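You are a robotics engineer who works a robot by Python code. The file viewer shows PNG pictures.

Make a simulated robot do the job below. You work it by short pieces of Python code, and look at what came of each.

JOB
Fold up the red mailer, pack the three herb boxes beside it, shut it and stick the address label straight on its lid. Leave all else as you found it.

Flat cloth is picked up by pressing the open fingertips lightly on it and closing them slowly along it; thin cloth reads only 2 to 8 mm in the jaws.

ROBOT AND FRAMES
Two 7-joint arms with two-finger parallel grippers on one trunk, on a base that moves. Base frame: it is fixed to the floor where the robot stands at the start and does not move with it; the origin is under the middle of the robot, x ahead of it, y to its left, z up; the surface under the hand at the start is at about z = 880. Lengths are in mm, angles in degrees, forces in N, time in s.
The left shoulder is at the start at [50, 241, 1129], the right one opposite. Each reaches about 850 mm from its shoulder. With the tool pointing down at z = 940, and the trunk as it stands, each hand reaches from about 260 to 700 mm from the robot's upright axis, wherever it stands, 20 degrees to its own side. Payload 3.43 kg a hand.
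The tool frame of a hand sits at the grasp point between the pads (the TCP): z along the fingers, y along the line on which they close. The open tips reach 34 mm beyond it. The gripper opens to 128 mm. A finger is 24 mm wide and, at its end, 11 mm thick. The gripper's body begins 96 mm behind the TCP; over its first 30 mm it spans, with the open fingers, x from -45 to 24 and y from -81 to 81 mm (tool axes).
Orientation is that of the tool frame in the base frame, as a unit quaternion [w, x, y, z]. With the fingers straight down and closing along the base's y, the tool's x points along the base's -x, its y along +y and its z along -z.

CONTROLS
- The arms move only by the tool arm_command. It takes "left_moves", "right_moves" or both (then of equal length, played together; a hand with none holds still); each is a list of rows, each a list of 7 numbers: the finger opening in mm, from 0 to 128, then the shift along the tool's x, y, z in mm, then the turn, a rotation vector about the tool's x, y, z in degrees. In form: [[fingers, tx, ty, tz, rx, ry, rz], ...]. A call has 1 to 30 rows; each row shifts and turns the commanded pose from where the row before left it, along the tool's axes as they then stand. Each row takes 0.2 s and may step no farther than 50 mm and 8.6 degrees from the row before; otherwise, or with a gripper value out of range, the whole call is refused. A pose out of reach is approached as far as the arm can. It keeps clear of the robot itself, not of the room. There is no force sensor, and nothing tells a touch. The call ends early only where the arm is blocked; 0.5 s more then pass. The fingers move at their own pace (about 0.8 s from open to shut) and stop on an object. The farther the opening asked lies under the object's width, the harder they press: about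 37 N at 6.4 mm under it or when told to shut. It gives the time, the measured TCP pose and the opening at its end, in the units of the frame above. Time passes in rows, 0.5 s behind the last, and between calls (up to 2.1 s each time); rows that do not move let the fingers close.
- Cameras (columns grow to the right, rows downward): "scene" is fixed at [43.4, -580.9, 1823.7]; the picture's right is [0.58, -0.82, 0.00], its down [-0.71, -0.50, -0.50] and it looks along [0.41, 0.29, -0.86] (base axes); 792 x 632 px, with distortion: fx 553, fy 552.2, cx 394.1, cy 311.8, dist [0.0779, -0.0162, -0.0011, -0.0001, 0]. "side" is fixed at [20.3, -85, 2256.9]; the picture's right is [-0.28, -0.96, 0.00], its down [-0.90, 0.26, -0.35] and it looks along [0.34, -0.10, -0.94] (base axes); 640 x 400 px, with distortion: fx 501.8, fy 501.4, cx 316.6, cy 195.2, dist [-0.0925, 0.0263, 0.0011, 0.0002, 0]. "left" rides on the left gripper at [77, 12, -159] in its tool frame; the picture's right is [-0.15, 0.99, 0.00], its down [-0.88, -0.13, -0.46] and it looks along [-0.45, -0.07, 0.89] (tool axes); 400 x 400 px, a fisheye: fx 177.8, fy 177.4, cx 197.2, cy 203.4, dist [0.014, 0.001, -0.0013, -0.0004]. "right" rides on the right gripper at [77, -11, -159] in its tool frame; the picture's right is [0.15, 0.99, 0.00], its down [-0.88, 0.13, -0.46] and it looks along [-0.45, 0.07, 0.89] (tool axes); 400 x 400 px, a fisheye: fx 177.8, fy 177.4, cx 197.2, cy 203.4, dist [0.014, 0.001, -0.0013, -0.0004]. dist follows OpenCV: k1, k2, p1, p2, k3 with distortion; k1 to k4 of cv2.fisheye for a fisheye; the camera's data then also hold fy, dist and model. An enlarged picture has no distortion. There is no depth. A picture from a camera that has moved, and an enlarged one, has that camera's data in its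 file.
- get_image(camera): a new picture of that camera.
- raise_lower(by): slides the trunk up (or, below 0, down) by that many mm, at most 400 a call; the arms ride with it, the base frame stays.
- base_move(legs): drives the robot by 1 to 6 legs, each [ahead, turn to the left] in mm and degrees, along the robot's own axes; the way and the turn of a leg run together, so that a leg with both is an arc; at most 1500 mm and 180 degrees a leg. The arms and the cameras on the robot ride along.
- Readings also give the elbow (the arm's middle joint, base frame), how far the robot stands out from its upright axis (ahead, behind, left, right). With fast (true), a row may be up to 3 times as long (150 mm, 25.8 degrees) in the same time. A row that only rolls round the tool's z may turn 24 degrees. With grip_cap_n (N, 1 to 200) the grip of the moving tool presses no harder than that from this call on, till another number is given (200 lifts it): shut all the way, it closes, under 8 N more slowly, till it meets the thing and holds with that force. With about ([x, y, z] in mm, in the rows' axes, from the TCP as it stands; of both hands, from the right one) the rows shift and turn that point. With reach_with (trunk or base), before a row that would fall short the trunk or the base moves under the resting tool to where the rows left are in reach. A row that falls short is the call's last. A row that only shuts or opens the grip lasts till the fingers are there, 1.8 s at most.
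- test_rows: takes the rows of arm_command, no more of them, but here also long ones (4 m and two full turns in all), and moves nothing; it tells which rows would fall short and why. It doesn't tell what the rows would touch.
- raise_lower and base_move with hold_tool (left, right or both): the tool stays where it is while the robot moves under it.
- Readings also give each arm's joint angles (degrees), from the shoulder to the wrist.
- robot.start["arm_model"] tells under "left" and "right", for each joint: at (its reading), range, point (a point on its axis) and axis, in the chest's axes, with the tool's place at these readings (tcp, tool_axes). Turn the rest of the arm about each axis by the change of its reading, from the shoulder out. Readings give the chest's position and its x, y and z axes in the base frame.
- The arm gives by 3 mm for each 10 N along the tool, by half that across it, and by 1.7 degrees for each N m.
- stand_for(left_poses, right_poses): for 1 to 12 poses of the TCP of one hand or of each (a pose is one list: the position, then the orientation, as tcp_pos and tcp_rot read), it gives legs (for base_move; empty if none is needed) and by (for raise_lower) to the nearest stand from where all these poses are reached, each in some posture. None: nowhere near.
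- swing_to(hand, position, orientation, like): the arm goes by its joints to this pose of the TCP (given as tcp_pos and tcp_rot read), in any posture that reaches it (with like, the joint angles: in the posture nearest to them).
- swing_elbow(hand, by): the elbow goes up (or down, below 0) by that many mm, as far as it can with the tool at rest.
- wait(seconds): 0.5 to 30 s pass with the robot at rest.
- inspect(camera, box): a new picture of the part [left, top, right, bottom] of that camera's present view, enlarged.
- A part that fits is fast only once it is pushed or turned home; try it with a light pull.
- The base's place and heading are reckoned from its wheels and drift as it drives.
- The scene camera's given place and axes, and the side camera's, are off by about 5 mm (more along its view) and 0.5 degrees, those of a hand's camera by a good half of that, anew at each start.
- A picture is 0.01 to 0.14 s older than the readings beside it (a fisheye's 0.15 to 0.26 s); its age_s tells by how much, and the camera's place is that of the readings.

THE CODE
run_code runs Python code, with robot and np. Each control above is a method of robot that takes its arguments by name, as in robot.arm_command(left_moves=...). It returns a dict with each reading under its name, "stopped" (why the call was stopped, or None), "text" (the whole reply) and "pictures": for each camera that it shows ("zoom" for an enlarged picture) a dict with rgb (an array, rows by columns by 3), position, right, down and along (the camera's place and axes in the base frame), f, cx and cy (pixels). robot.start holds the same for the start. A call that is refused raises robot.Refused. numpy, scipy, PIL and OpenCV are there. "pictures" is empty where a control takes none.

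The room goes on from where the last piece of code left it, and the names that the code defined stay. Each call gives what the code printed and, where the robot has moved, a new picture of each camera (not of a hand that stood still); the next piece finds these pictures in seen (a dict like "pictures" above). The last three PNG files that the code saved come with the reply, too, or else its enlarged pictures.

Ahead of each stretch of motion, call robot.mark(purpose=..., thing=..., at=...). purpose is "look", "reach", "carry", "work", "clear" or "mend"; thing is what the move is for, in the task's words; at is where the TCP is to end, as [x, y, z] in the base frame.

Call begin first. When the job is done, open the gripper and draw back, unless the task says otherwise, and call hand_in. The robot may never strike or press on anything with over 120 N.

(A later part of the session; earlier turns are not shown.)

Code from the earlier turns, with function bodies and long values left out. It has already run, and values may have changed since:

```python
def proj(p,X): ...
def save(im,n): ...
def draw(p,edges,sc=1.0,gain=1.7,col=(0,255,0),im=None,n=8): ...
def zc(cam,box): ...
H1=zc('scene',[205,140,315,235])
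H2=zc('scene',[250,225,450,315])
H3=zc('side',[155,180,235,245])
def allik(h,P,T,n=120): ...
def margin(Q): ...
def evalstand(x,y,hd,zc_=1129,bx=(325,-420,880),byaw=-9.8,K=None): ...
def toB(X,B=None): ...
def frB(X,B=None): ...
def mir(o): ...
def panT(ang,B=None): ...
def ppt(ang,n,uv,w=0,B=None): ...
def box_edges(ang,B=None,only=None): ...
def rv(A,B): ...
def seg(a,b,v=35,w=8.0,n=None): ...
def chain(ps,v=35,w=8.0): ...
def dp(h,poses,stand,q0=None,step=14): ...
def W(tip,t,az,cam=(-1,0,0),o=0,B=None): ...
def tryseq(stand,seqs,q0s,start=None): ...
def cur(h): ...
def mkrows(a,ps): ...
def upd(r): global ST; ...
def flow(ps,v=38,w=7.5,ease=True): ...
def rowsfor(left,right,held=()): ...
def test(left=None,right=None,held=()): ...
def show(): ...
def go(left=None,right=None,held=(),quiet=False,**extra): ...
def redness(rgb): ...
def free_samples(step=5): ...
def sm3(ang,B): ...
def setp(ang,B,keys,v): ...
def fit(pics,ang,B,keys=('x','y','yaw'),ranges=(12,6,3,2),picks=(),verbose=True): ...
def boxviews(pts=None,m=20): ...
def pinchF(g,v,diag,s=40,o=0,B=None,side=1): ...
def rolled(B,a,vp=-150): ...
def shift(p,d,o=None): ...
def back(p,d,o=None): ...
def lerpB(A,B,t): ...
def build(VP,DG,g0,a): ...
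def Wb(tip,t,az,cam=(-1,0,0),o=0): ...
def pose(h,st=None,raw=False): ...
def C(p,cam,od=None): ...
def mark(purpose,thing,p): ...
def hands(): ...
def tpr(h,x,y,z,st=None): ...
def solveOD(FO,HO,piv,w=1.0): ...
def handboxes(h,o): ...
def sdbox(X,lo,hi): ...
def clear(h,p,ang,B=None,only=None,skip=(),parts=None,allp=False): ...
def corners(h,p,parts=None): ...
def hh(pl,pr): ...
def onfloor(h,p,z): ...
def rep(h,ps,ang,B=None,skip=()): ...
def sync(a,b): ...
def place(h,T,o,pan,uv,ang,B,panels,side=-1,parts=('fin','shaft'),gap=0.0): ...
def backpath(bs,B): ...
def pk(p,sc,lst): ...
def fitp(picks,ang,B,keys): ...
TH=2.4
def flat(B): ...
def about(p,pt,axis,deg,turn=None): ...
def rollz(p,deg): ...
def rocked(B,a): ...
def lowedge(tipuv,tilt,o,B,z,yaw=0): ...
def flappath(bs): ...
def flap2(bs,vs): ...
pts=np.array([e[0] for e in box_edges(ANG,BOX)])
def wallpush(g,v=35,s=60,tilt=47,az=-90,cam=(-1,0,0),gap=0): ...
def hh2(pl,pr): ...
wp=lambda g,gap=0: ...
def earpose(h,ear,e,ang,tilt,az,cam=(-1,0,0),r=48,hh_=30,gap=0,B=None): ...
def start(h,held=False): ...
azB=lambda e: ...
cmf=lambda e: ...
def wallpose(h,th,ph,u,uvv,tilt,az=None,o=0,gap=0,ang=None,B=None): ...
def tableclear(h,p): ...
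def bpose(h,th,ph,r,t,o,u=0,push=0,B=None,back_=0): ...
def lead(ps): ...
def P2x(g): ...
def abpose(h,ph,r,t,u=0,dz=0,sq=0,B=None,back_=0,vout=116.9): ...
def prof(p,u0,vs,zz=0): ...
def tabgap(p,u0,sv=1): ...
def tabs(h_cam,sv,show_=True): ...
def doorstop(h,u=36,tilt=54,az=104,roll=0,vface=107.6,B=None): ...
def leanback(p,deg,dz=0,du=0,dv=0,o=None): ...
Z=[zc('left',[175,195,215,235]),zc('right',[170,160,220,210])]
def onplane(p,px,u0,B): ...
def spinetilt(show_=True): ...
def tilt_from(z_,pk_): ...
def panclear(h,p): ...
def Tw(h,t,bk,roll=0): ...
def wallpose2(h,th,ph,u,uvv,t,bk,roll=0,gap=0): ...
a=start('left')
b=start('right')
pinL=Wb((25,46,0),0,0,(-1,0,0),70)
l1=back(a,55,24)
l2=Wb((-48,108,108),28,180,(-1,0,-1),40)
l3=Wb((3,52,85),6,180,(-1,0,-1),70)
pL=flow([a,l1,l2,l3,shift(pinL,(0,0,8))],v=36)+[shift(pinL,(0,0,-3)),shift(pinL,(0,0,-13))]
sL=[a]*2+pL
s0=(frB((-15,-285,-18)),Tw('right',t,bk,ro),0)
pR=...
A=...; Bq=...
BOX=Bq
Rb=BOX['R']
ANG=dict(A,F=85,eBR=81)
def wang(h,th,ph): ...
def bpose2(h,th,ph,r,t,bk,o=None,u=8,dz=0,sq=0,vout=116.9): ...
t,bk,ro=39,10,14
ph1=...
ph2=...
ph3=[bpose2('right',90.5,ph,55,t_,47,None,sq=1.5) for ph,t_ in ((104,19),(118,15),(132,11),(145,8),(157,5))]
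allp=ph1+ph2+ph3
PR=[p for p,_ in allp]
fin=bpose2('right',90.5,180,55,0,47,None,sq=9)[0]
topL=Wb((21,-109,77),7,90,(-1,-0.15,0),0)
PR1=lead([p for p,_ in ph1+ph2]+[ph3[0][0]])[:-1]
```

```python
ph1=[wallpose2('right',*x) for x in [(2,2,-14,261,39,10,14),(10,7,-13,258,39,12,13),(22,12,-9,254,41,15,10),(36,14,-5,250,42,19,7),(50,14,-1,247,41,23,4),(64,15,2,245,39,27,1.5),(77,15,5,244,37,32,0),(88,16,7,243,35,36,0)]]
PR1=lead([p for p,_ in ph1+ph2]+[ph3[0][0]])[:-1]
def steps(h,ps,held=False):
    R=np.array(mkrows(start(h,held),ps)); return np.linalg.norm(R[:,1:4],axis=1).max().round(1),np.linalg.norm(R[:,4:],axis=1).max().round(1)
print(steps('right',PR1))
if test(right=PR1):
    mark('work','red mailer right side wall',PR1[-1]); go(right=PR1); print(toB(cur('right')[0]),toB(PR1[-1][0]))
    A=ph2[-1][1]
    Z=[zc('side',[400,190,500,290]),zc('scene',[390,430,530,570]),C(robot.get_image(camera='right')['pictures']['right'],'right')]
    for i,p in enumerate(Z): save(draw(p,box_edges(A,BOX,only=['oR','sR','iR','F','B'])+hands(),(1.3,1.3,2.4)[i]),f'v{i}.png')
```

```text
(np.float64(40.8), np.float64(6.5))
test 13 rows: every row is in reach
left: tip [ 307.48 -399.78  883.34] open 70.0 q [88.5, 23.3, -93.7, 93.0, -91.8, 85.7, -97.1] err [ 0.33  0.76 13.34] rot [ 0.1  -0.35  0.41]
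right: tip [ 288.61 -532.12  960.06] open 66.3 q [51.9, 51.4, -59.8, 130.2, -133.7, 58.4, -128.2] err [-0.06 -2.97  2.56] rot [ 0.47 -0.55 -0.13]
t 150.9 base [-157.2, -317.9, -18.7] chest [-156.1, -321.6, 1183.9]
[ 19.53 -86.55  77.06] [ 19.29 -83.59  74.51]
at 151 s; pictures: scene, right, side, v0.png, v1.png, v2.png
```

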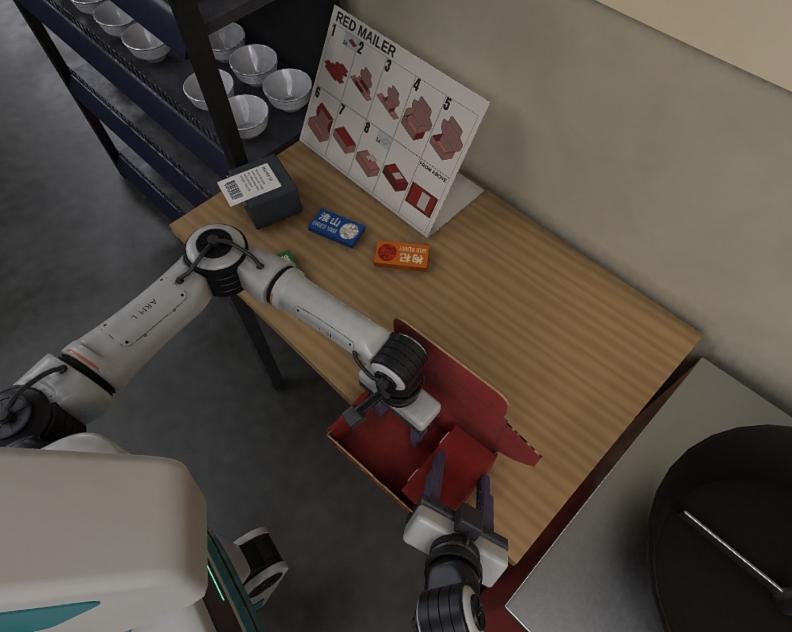

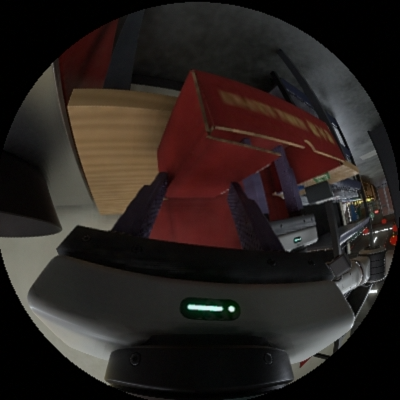

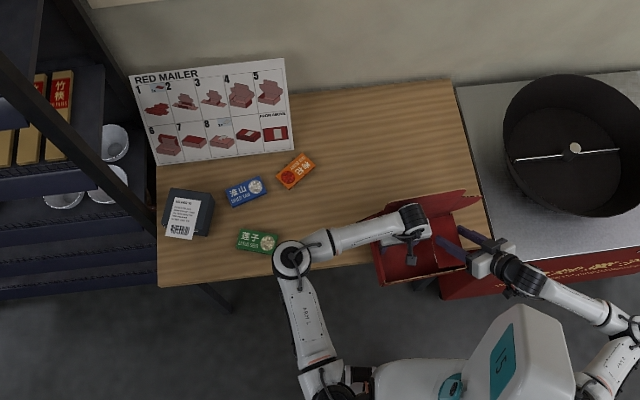

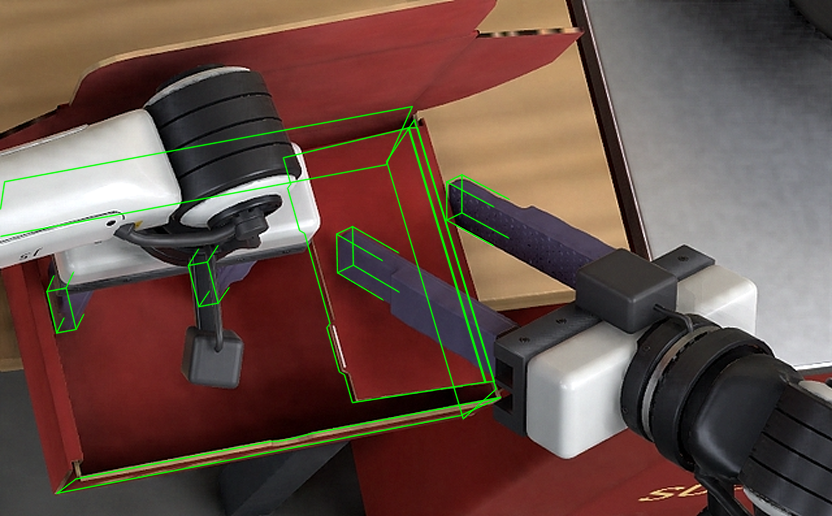

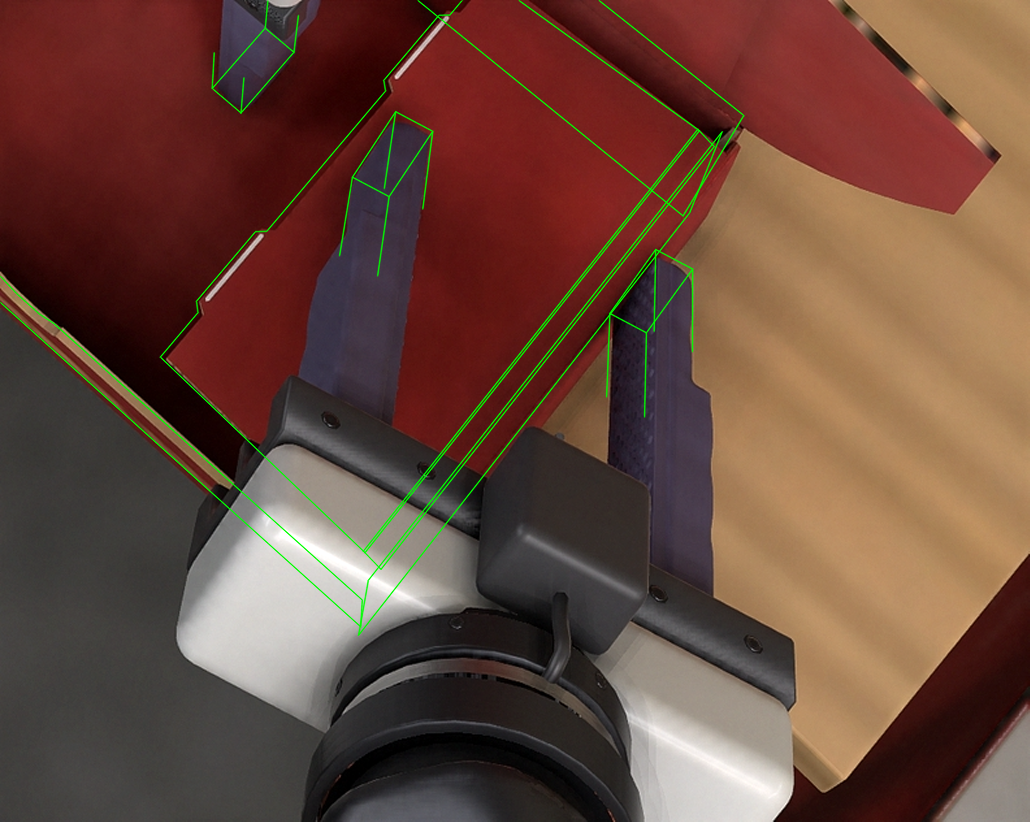

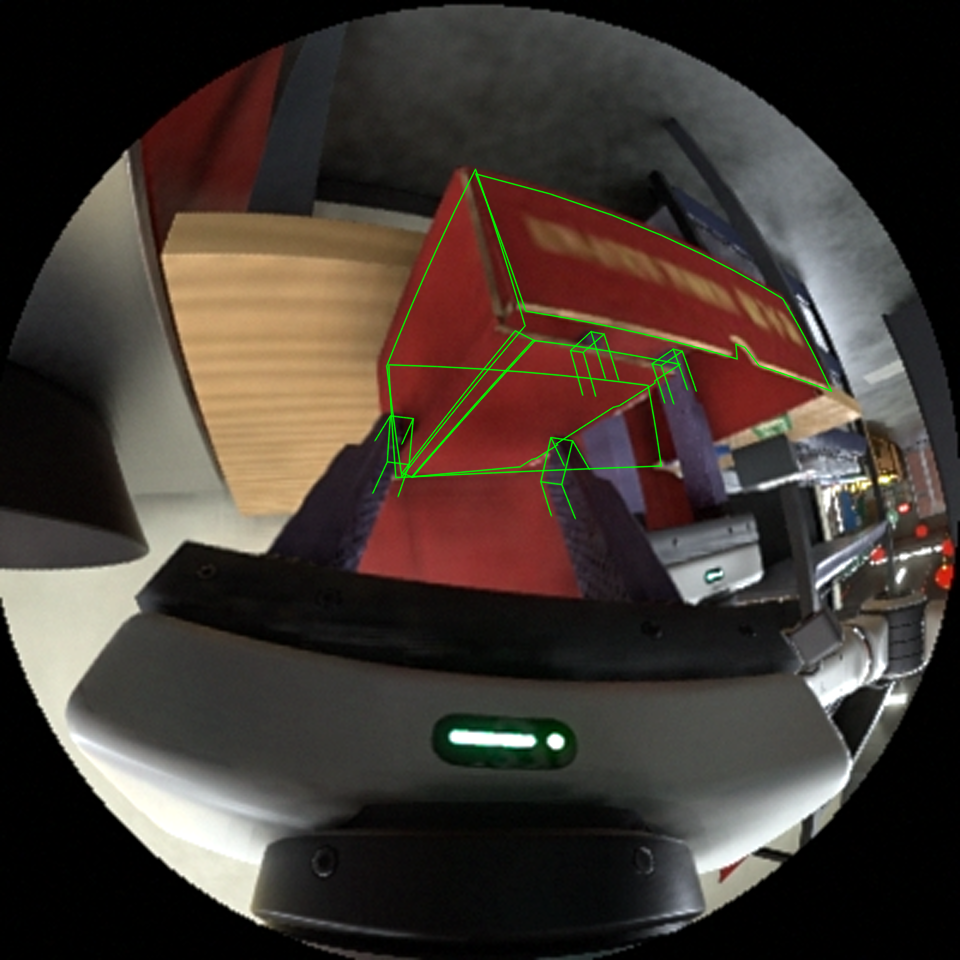

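```python
ANG.update(F=85.5,B=86,lid=8)
ph3=[bpose2('right',90.5,ph,55,t_,47,None,sq=1.5,vout=117.2) for ph,t_ in ((104,19),(118,15),(132,11),(145,8),(157,5))]
P4=[bpose2('right',90.5,ph,55,t_,47,None,sq=sq,dz=dz,vout=117.2)[0] for ph,t_,sq,dz in ((166,3,3,0),(173,1.3,6,0),(178,0.3,12,-1),(180,0,12,-2),(180,0,12,-2))]
PR2=lead([p for p,_ in ph3]+P4); print(steps('right',PR2))
if test(right=PR2):
    mark('work','red mailer right inner wall',PR2[-1]); go(right=PR2); print(toB(cur('right')[0]),toB(PR2[-1][0]))
    Lw=C(robot.get_image(camera='left')['pictures']['left'],'left'); c=proj(Lw,frB([[-39,-107,0],[39,-107,0]]))
    save(np.hstack([draw(zc('left',[float(x[0]-14),float(x[1]-14),float(x[0]+14),float(x[1]+14)]),[],2,2.4) for x in c]),'v0.png')
    Rw=C(robot.get_image(camera='right')['pictures']['right'],'right'); c=proj(Rw,frB([[-71,-112,74]]))[0]
    z_=zc('right',[float(c[0]-20),float(c[1]-20),float(c[0]+20),float(c[1]+20)]); save(draw(z_,[],2.2,2.4),'v1.png')
```

```text
(np.float64(11.7), np.float64(4.0))
test 10 rows: every row is in reach
left: tip [ 307.44 -399.7   883.34] open 70.1 q [88.4, 23.1, -93.7, 92.7, -91.7, 85.8, -97.3] err [ 0.3   0.84 13.34] rot [-0.01 -0.11  0.41]
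right: tip [ 276.21 -558.22  907.59] open 8.4 q [48.5, 39.7, -70.1, 132.9, -164.1, 85.5, -113.1] err [ 1.7  -1.51  7.85] rot [ 0.06 -1.46  0.02]
t 153.1 base [-157.2, -317.8, -18.7] chest [-155.6, -320.7, 1183.7]
[   9.84 -113.78   24.59] [   8.   -112.45   16.75]
at 153 s; pictures: scene, right, side, v0.png, v1.png
```

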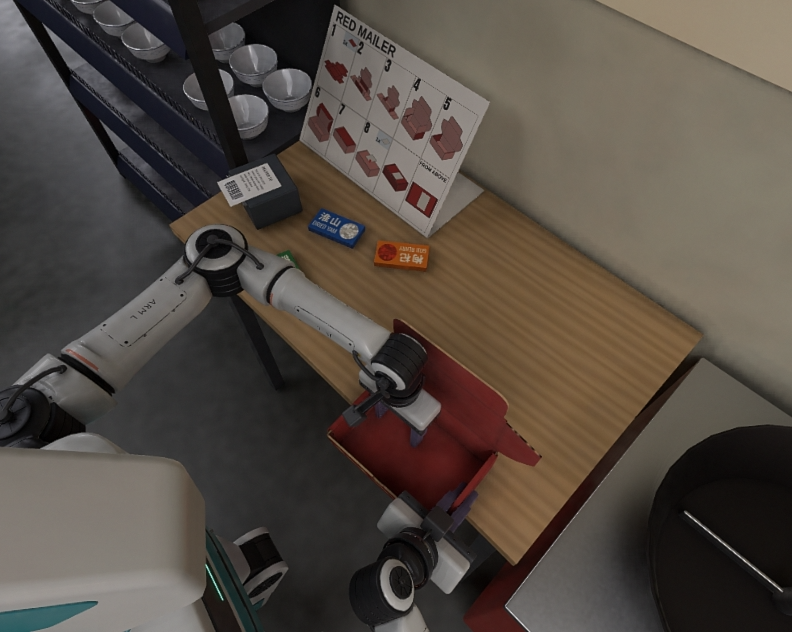

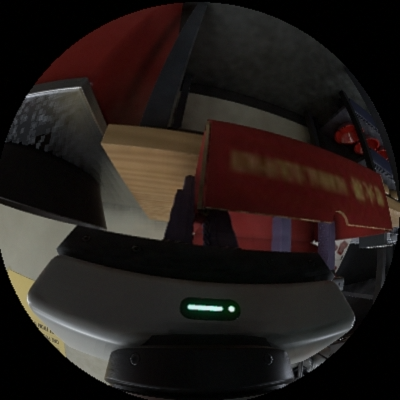

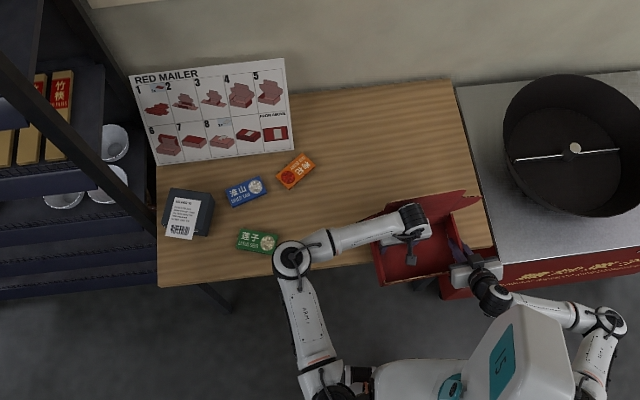

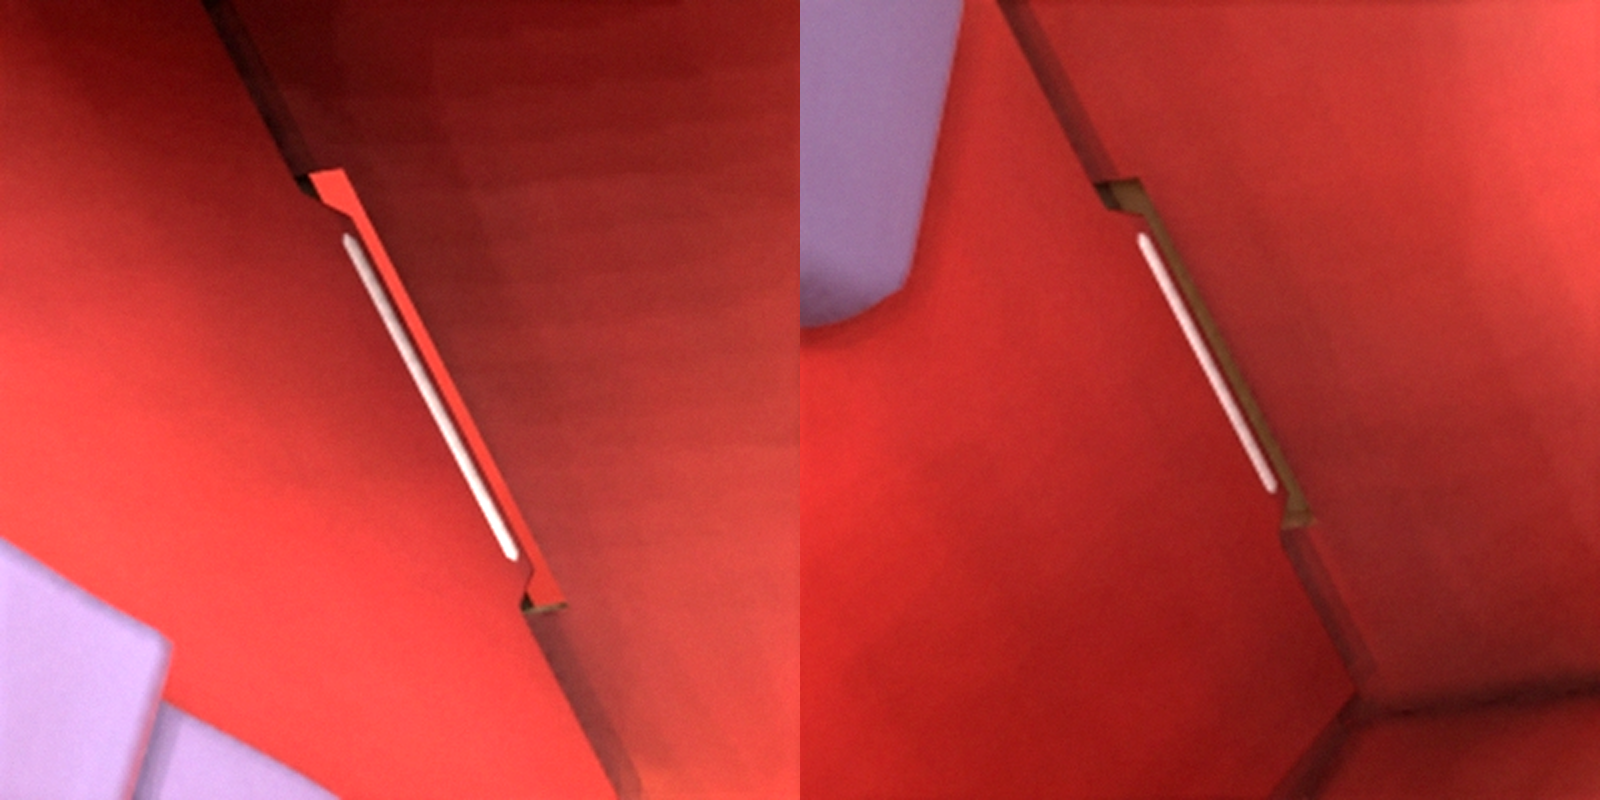

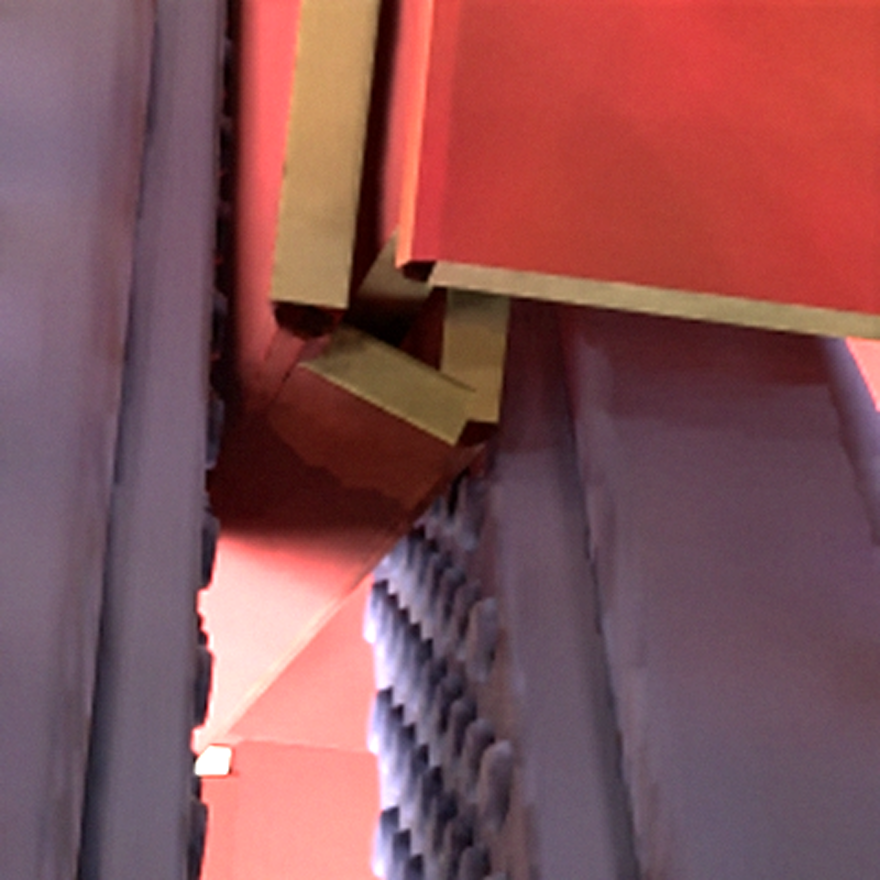

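```python
def look_right():
    Lw=C(robot.get_image(camera='left')['pictures']['left'],'left'); c=proj(Lw,frB([[-39,-107,0],[39,-107,0]]))
    save(np.hstack([draw(zc('left',[float(x[0]-14),float(x[1]-14),float(x[0]+14),float(x[1]+14)]),[],2,2.4) for x in c]),'v0.png')
    Rw=C(robot.get_image(camera='right')['pictures']['right'],'right'); c=proj(Rw,frB([[-71,-112,74]]))[0]
    z_=zc('right',[float(c[0]-20),float(c[1]-20),float(c[0]+20),float(c[1]+20)]); save(draw(z_,[],2.2,2.4),'v1.png'); return z_
b=start('right',True)
mark('work','red mailer right inner wall tabs',b); go(right=[b,shift(b,(0,0,-2))],held=['right'],grip_cap_n=9); print(toB(cur('right')[0]))
z_=look_right()
```

```text
left: tip [ 307.44 -399.7   883.34] open 70.1 q [88.4, 23.2, -93.7, 92.8, -91.6, 85.8, -97.3] err [ 0.3   0.84 13.34] rot [-0.01 -0.11  0.41]
right: tip [ 275.15 -557.59  903.01] open 9.4 q [48.7, 39.4, -70.4, 132.4, -163.2, 86.0, -113.4] err [ 0.64 -0.87  5.26] rot [ 0.42 -0.35 -0.16]
t 153.9 base [-157.2, -317.9, -18.7] chest [-155.4, -320.9, 1183.7]
[   8.72 -113.25   20.01]
at 154 s; pictures: scene, right, side, v0.png, v1.png
```

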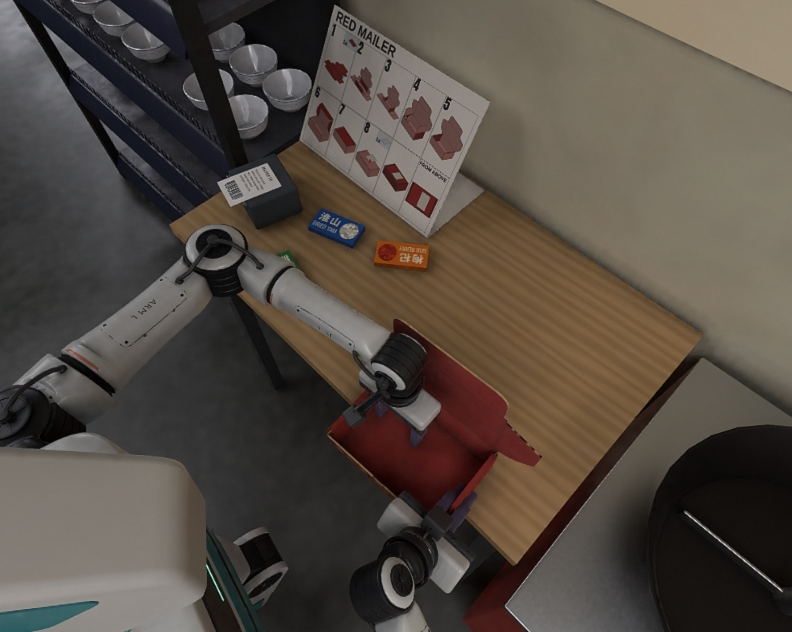

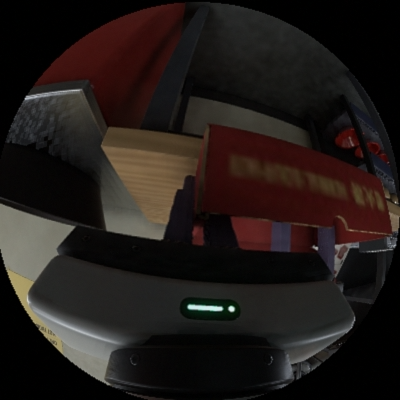

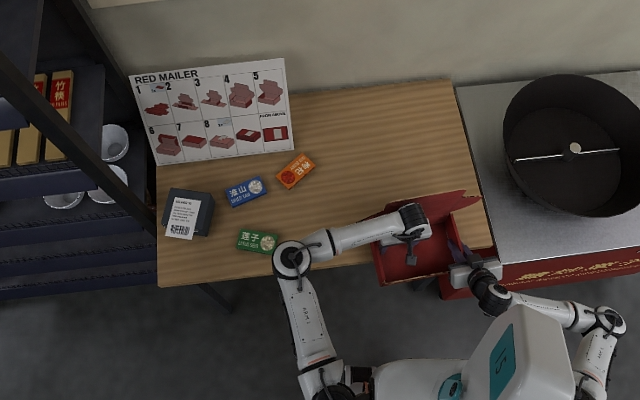

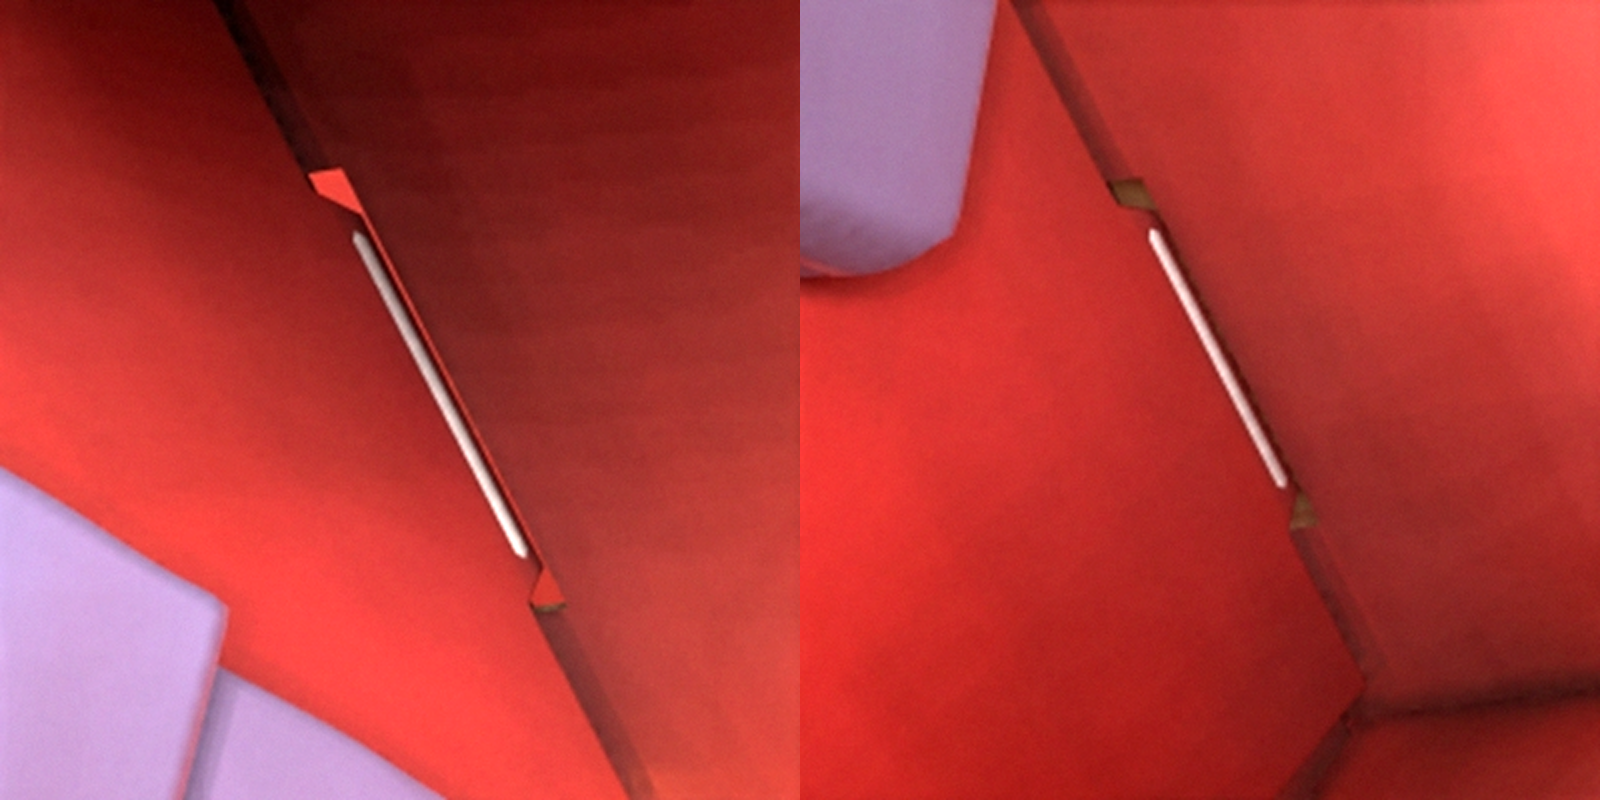

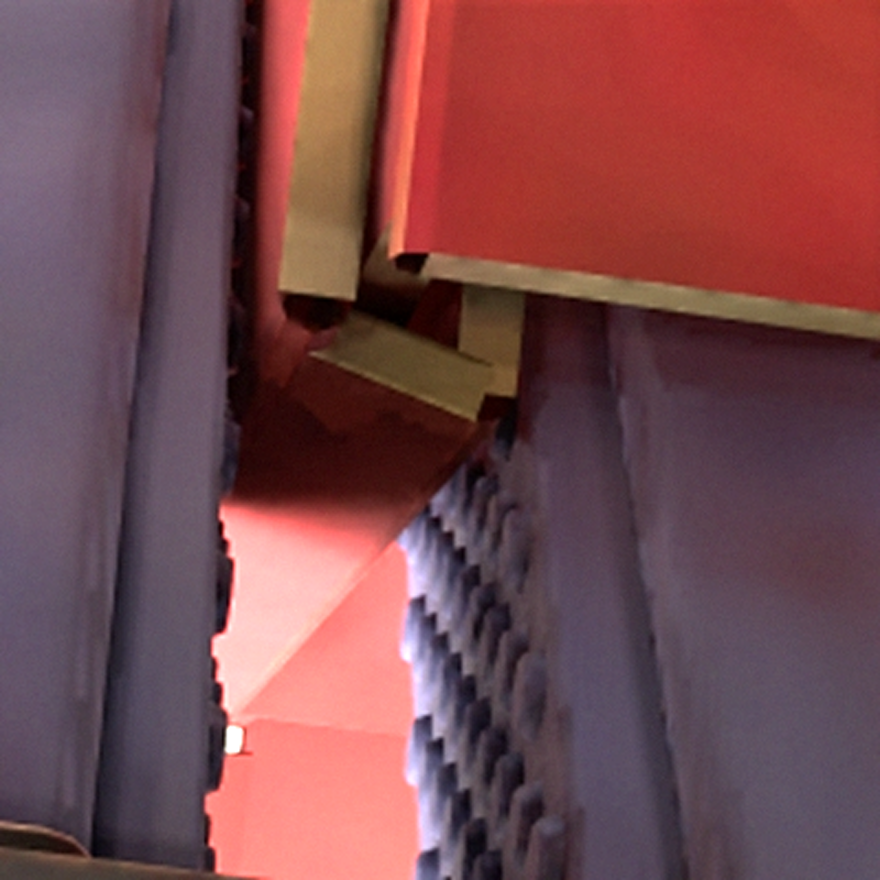

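```python
a=start('left',True); b=start('right',True)
topL=Wb((17,-110.5,76.5),7,90,(-1,-0.15,0),0)
pL=flow([a,shift(a,Rb@np.array([-3,-3,50]),45),Wb((14,-10,100),3,90,(-1,-0.05,0),10),shift(topL,Rb@np.array([0,6,22])),shift(topL,(0,0,5))],v=38)
press=[shift(topL,(0,0,-4)),shift(topL,(0,0,-11)),shift(topL,(0,0,-17))]
rep('left',pL,dict(ANG,oR=90,sR=75,iR=105,eFR=90,eBR=90),BOX); print([hh2(p,cur('right'))[0] for p in pL+press])
if test(left=pL+press,held=['left']):
    mark('reach','red mailer right inner wall top',pL[-1]); go(left=pL,held=['left'],quiet=True); print(toB(cur('left')[0]),toB(cur('right')[0]))
    mark('work','red mailer right inner wall top',press[-1]); go(left=press,held=['left']); print(toB(cur('left')[0]),toB(cur('right')[0]))
    z_=look_right()
```

```text
left -15:tuck/wrist -6:tuck/wrist -5:tuck/bump -4:tuck/bump -6:tuck/bump -7:tuck/bump -6:tuck/bump
[77, 86, 83, 70, 46, 42, 29, 22, 17, 13]
test 10 rows: every row is in reach
[  15.75 -111.98   77.97] [   7.38 -112.1    17.76]
left: tip [ 283.45 -556.04  956.34] open 0.0 q [93.4, 0.3, -88.0, 69.2, -86.5, 85.6, -89.4] err [-0.21 -0.35 13.84] rot [0.62 0.07 0.09]
right: tip [ 274.12 -557.86  899.53] open 9.5 q [48.1, 39.6, -70.5, 131.9, -163.2, 84.8, -113.2] err [-0.39 -1.15  1.78] rot [-0.11  0.05  0.31]
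t 156.7 base [-157.2, -317.9, -18.7] chest [-156.0, -321.1, 1186.2]
[  16.83 -110.87   73.34] [   7.73 -113.63   16.53]
at 157 s; pictures: scene, right, left, side, v0.png, v1.png
```

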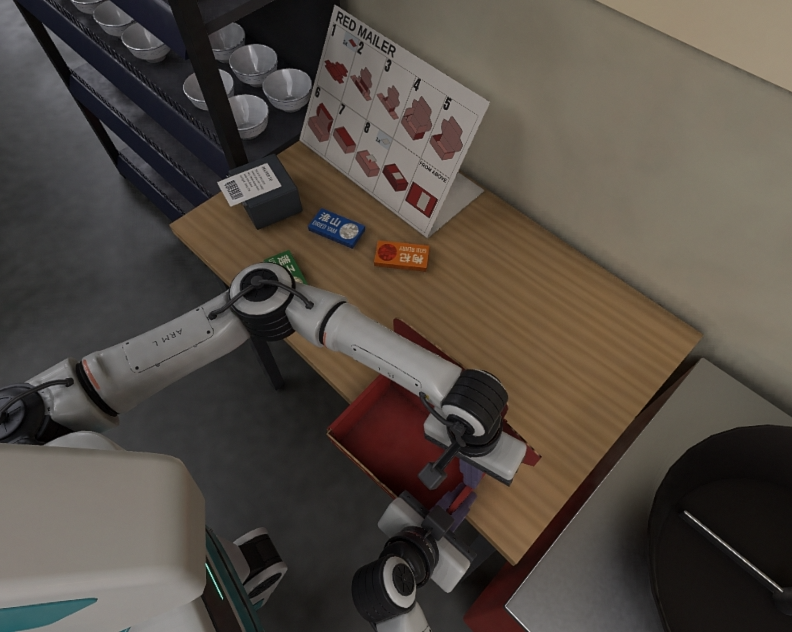

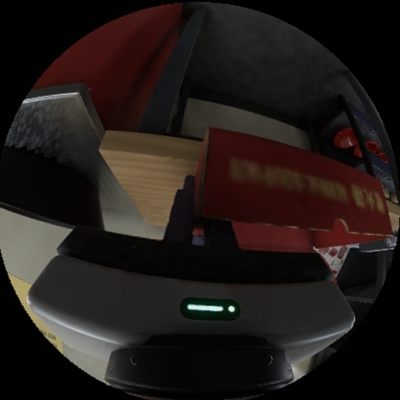

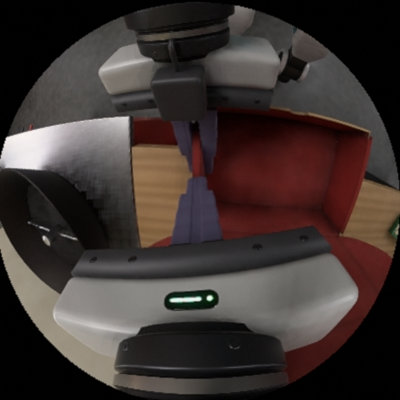

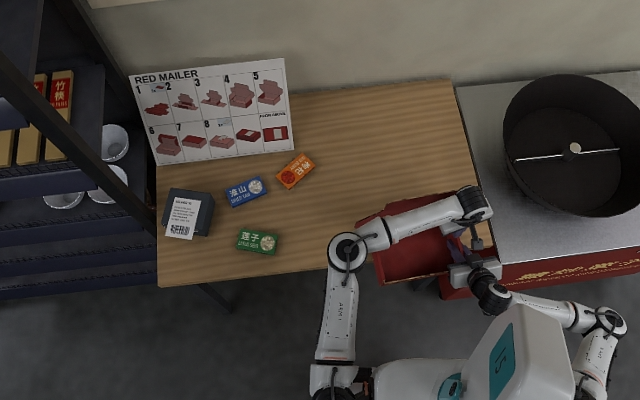

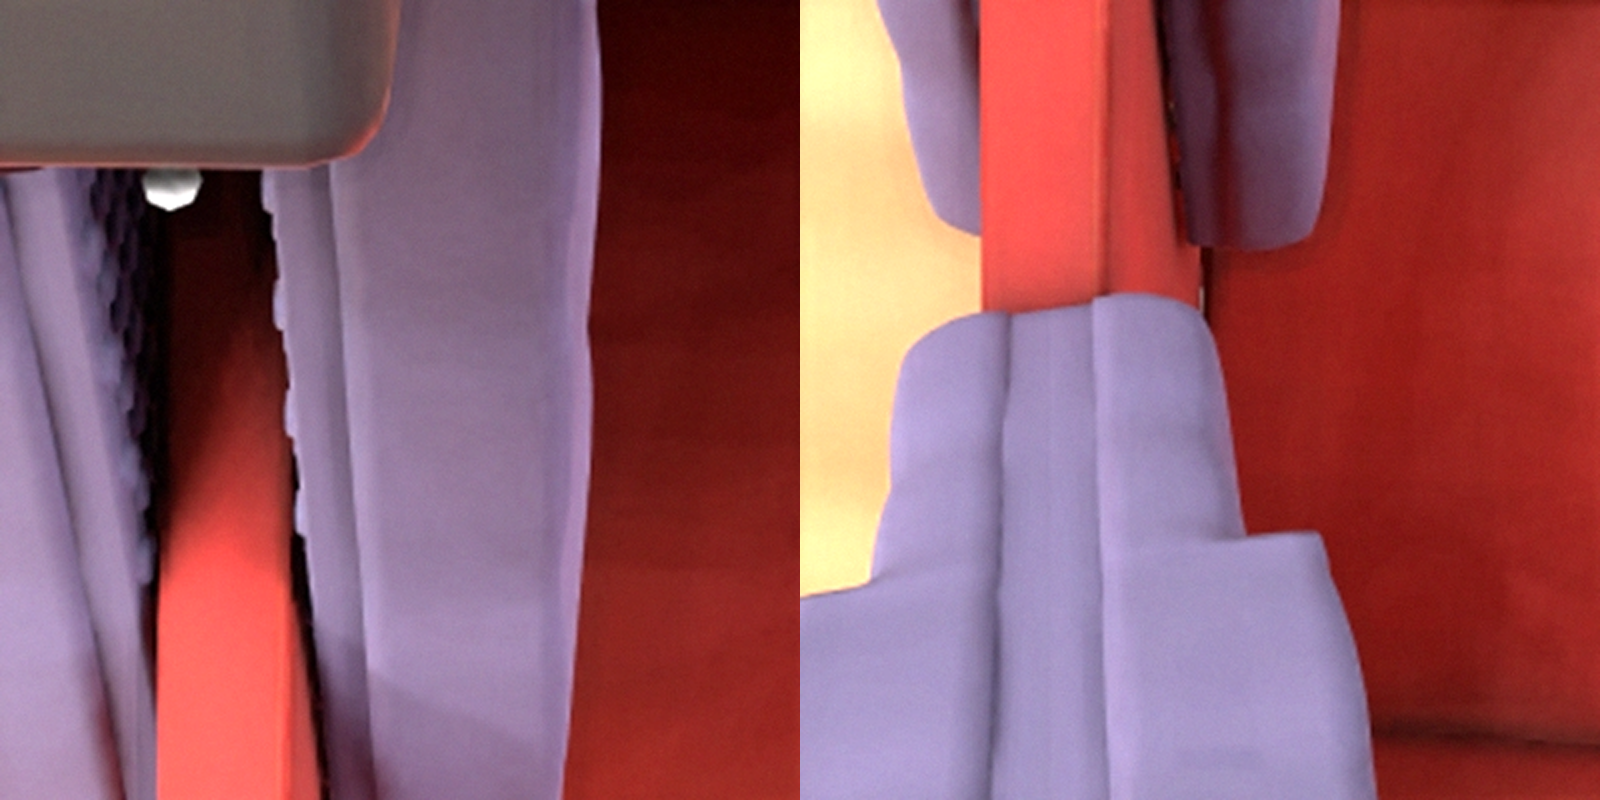

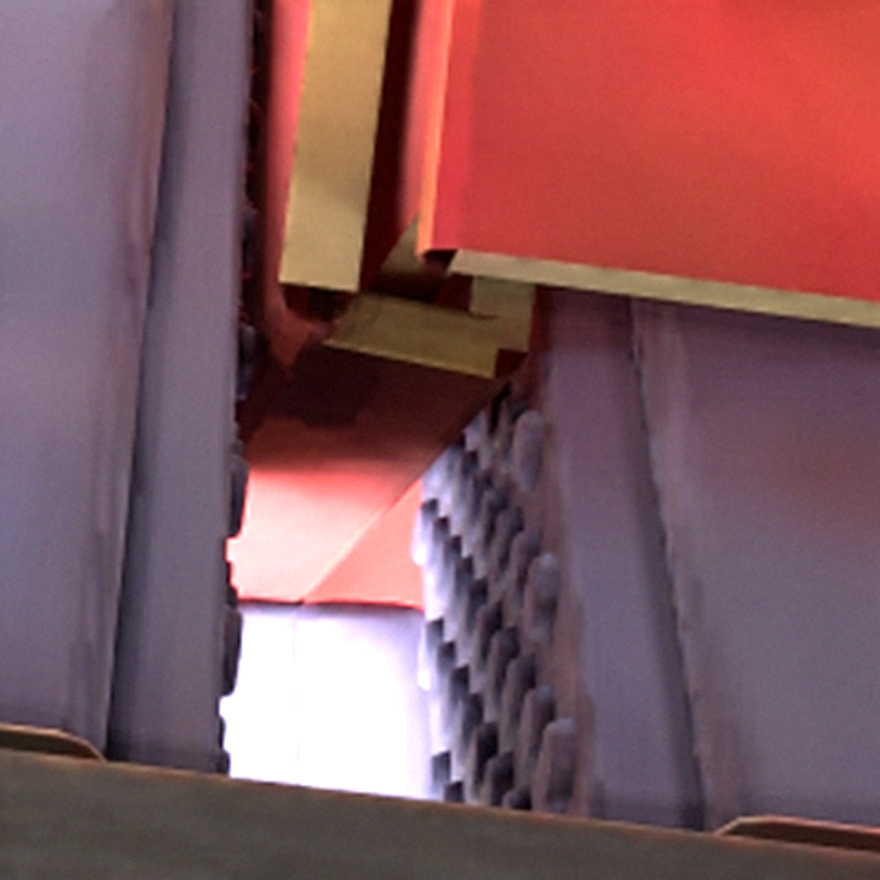

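```python
print(robot.start['text'][:1500])
Sc=C(robot.get_image(camera='scene')['pictures']['scene'],'scene'); Sd=C(robot.get_image(camera='side')['pictures']['side'],'side')
Lw=C(robot.get_image(camera='left')['pictures']['left'],'left'); Rw=C(robot.get_image(camera='right')['pictures']['right'],'right')
Zs=zc('side',[150,150,330,275]); Zc=zc('scene',[250,195,450,320])
save(draw(Zs,[],1.6,1.6),'v0.png'); save(draw(Zc,[],1.4,1.6),'v1.png'); save(np.hstack([draw(Lw,[],2,1.8),draw(Rw,[],2,1.8)]),'v2.png')
print(H1,H2,H3)
```

```text
time_s: 0.0
left_tcp_pos: [305.5, 17.0, 1124.4]
left_tcp_rot: [0.0, -0.001, 1.0, 0.0]
left_gripper_width: 128.2
left_joint angles: [115.8, 14.7, -72.0, 103.0, -58.9, 106.2, -83.1]
left_elbow: [324.0, 301.6, 1267.5]
right_tcp_pos: [308.6, -315.1, 1126.0]
right_tcp_rot: [0.0, 0.001, 1.0, 0.0]
right_gripper_width: 127.8
right_joint angles: [-3.2, 122.6, 34.5, 116.4, -47.1, 98.4, -139.1]
right_elbow: [77.2, -497.6, 1307.0]
trunk travel left (down, up): [-300.0, 101.0]
robot x, y, heading: [0.0, 1.4, -0.1]
stands out: [385.0, 280.0, 360.0, 571.0]
chest position: [1.3, -0.7, 1128.9]
chest axes: [[1.0, 0.0, 0.0], [0.0, 1.0, 0.0], [0.0, 0.0, 1.0]]
{'position': array([  39.51, -582.14, 1833.48]), 'right': array([ 0.58, -0.82, -0.  ]), 'down': array([-0.7 , -0.5 , -0.51]), 'along': array([ 0.41,  0.29, -0.86]), 'f': 3706.0, 'cx': 1285.5, 'cy': 1141.8, 'age_s': 0.045, 'rgb': array([[[20, 20, 27],
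        [22, 22, 30],
        [20, 21, 29],
        ...,
        [72, 49, 46],
        [72, 49, 45],
        [73, 50, 46]],

       [[20, 19, 28],
        [21, 21, 29],
        [21, 21, 29],
        ...,
        [70, 47, 44],
        [72, 49, 45],
        [73, 50, 45]],

       [[19, 19, 28],
        [21, 21, 29],
        [20, 21, 29],
        ...,
        [71, 48, 45],
        [72, 50, 46],
        [72, 51, 46]],

       ...,

       [[43, 40, 52],
        [43, 40, 52],
        [45, 41, 55],
        ...,
        [56, 56, 59],
        [55, 56, 59],
        [56, 56, 60]],

       [[45, 40, 52],
        [44, 40, 52],
        [44, 40, 53],
        ...,
        [58, 58, 62],
        [58, 58, 61],
        [59, 58, 62]],

       [[44, 39, 51],
        [44, 40, 52],
        [45, 41, 54],
        ...,
        [59, 59, 63],
        [60, 60, 63],
        [60, 59, 62]]], shape=(632, 792, 3), dtype=uint8)} {'position': array([  39.51, -582.14, 1833.48]), 'right': array([ 0.58, -0.82, -0.  ]), 'down': array([-0.7 , -0.5 , -0.51]), 'along': array([ 0.41,  0.29, -0.86]), 'f': 2198.0, 'cx': 569.7, 'cy': 482.0, 'age_s': 0.045, 'rgb': array([[[ 91,  85,  84],
        [147, 141, 140],
        [133, 126, 124],
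        ...,
        [ 91,  84,  75],
        [ 94,  87,  79],
        [ 92,  86,  78]],

       [[111, 106, 105],
        [121, 115, 114],
        [140, 133, 132],
        ...,
        [ 95,  87,  79],
        [ 97,  90,  83],
        [ 94,  88,  81]],

       [[ 63,  58,  57],
        [ 61,  56,  55],
        [ 86,  81,  80],
        ...,
        [ 96,  89,  81],
        [ 96,  89,  82],
        [ 96,  90,  83]],

       ...,

       [[ 29,  28,  28],
        [ 33,  32,  31],
        [ 30,  29,  29],
        ...,
        [ 94,  35,  32],
        [ 94,  35,  32],
        [ 94,  35,  32]],

       [[ 28,  28,  28],
        [ 31,  30,  30],
        [ 31,  30,  31],
        ...,
        [ 94,  35,  31],
        [ 94,  35,  32],
        [ 92,  33,  30]],

       [[ 29,  28,  29],
        [ 32,  31,  31],
        [ 32,  31,  30],
        ...,
        [ 93,  35,  31],
        [ 94,  35,  31],
        [ 95,  35,  32]]], shape=(632, 792, 3), dtype=uint8)} {'position': array([  18.97,  -85.32, 2263.34]), 'right': array([-0.29, -0.96, -0.  ]), 'down': array([-0.89,  0.27, -0.36]), 'along': array([ 0.34, -0.1 , -0.93]), 'f': 3029.4, 'cx': 1059.8, 'cy': 93.0, 'age_s': 0.051, 'rgb': array([[[28, 28, 33],
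        [27, 27, 31],
        [25, 26, 28],
        ...,
        [48, 38, 27],
        [46, 37, 26],
        [46, 37, 25]],

       [[27, 27, 32],
        [27, 27, 31],
        [25, 26, 29],
        ...,
        [47, 37, 26],
        [45, 35, 25],
        [45, 35, 24]],

       [[27, 27, 31],
        [27, 27, 30],
        [27, 27, 30],
        ...,
        [49, 39, 28],
        [48, 38, 27],
        [47, 37, 25]],

       ...,

       [[45, 44, 50],
        [37, 36, 43],
        [26, 26, 34],
        ...,
        [86, 86, 83],
        [85, 85, 82],
        [85, 85, 82]],

       [[ 1,  0,  6],
        [ 7,  6, 13],
        [10,  9, 16],
        ...,
        [86, 86, 83],
        [87, 87, 84],
        [87, 87, 85]],

       [[37, 38, 43],
        [35, 35, 41],
        [37, 37, 43],
        ...,
        [85, 84, 83],
        [87, 86, 85],
        [87, 87, 85]]], shape=(397, 640, 3), dtype=uint8)}
at 157 s; pictures: v0.png, v1.png, v2.png
```

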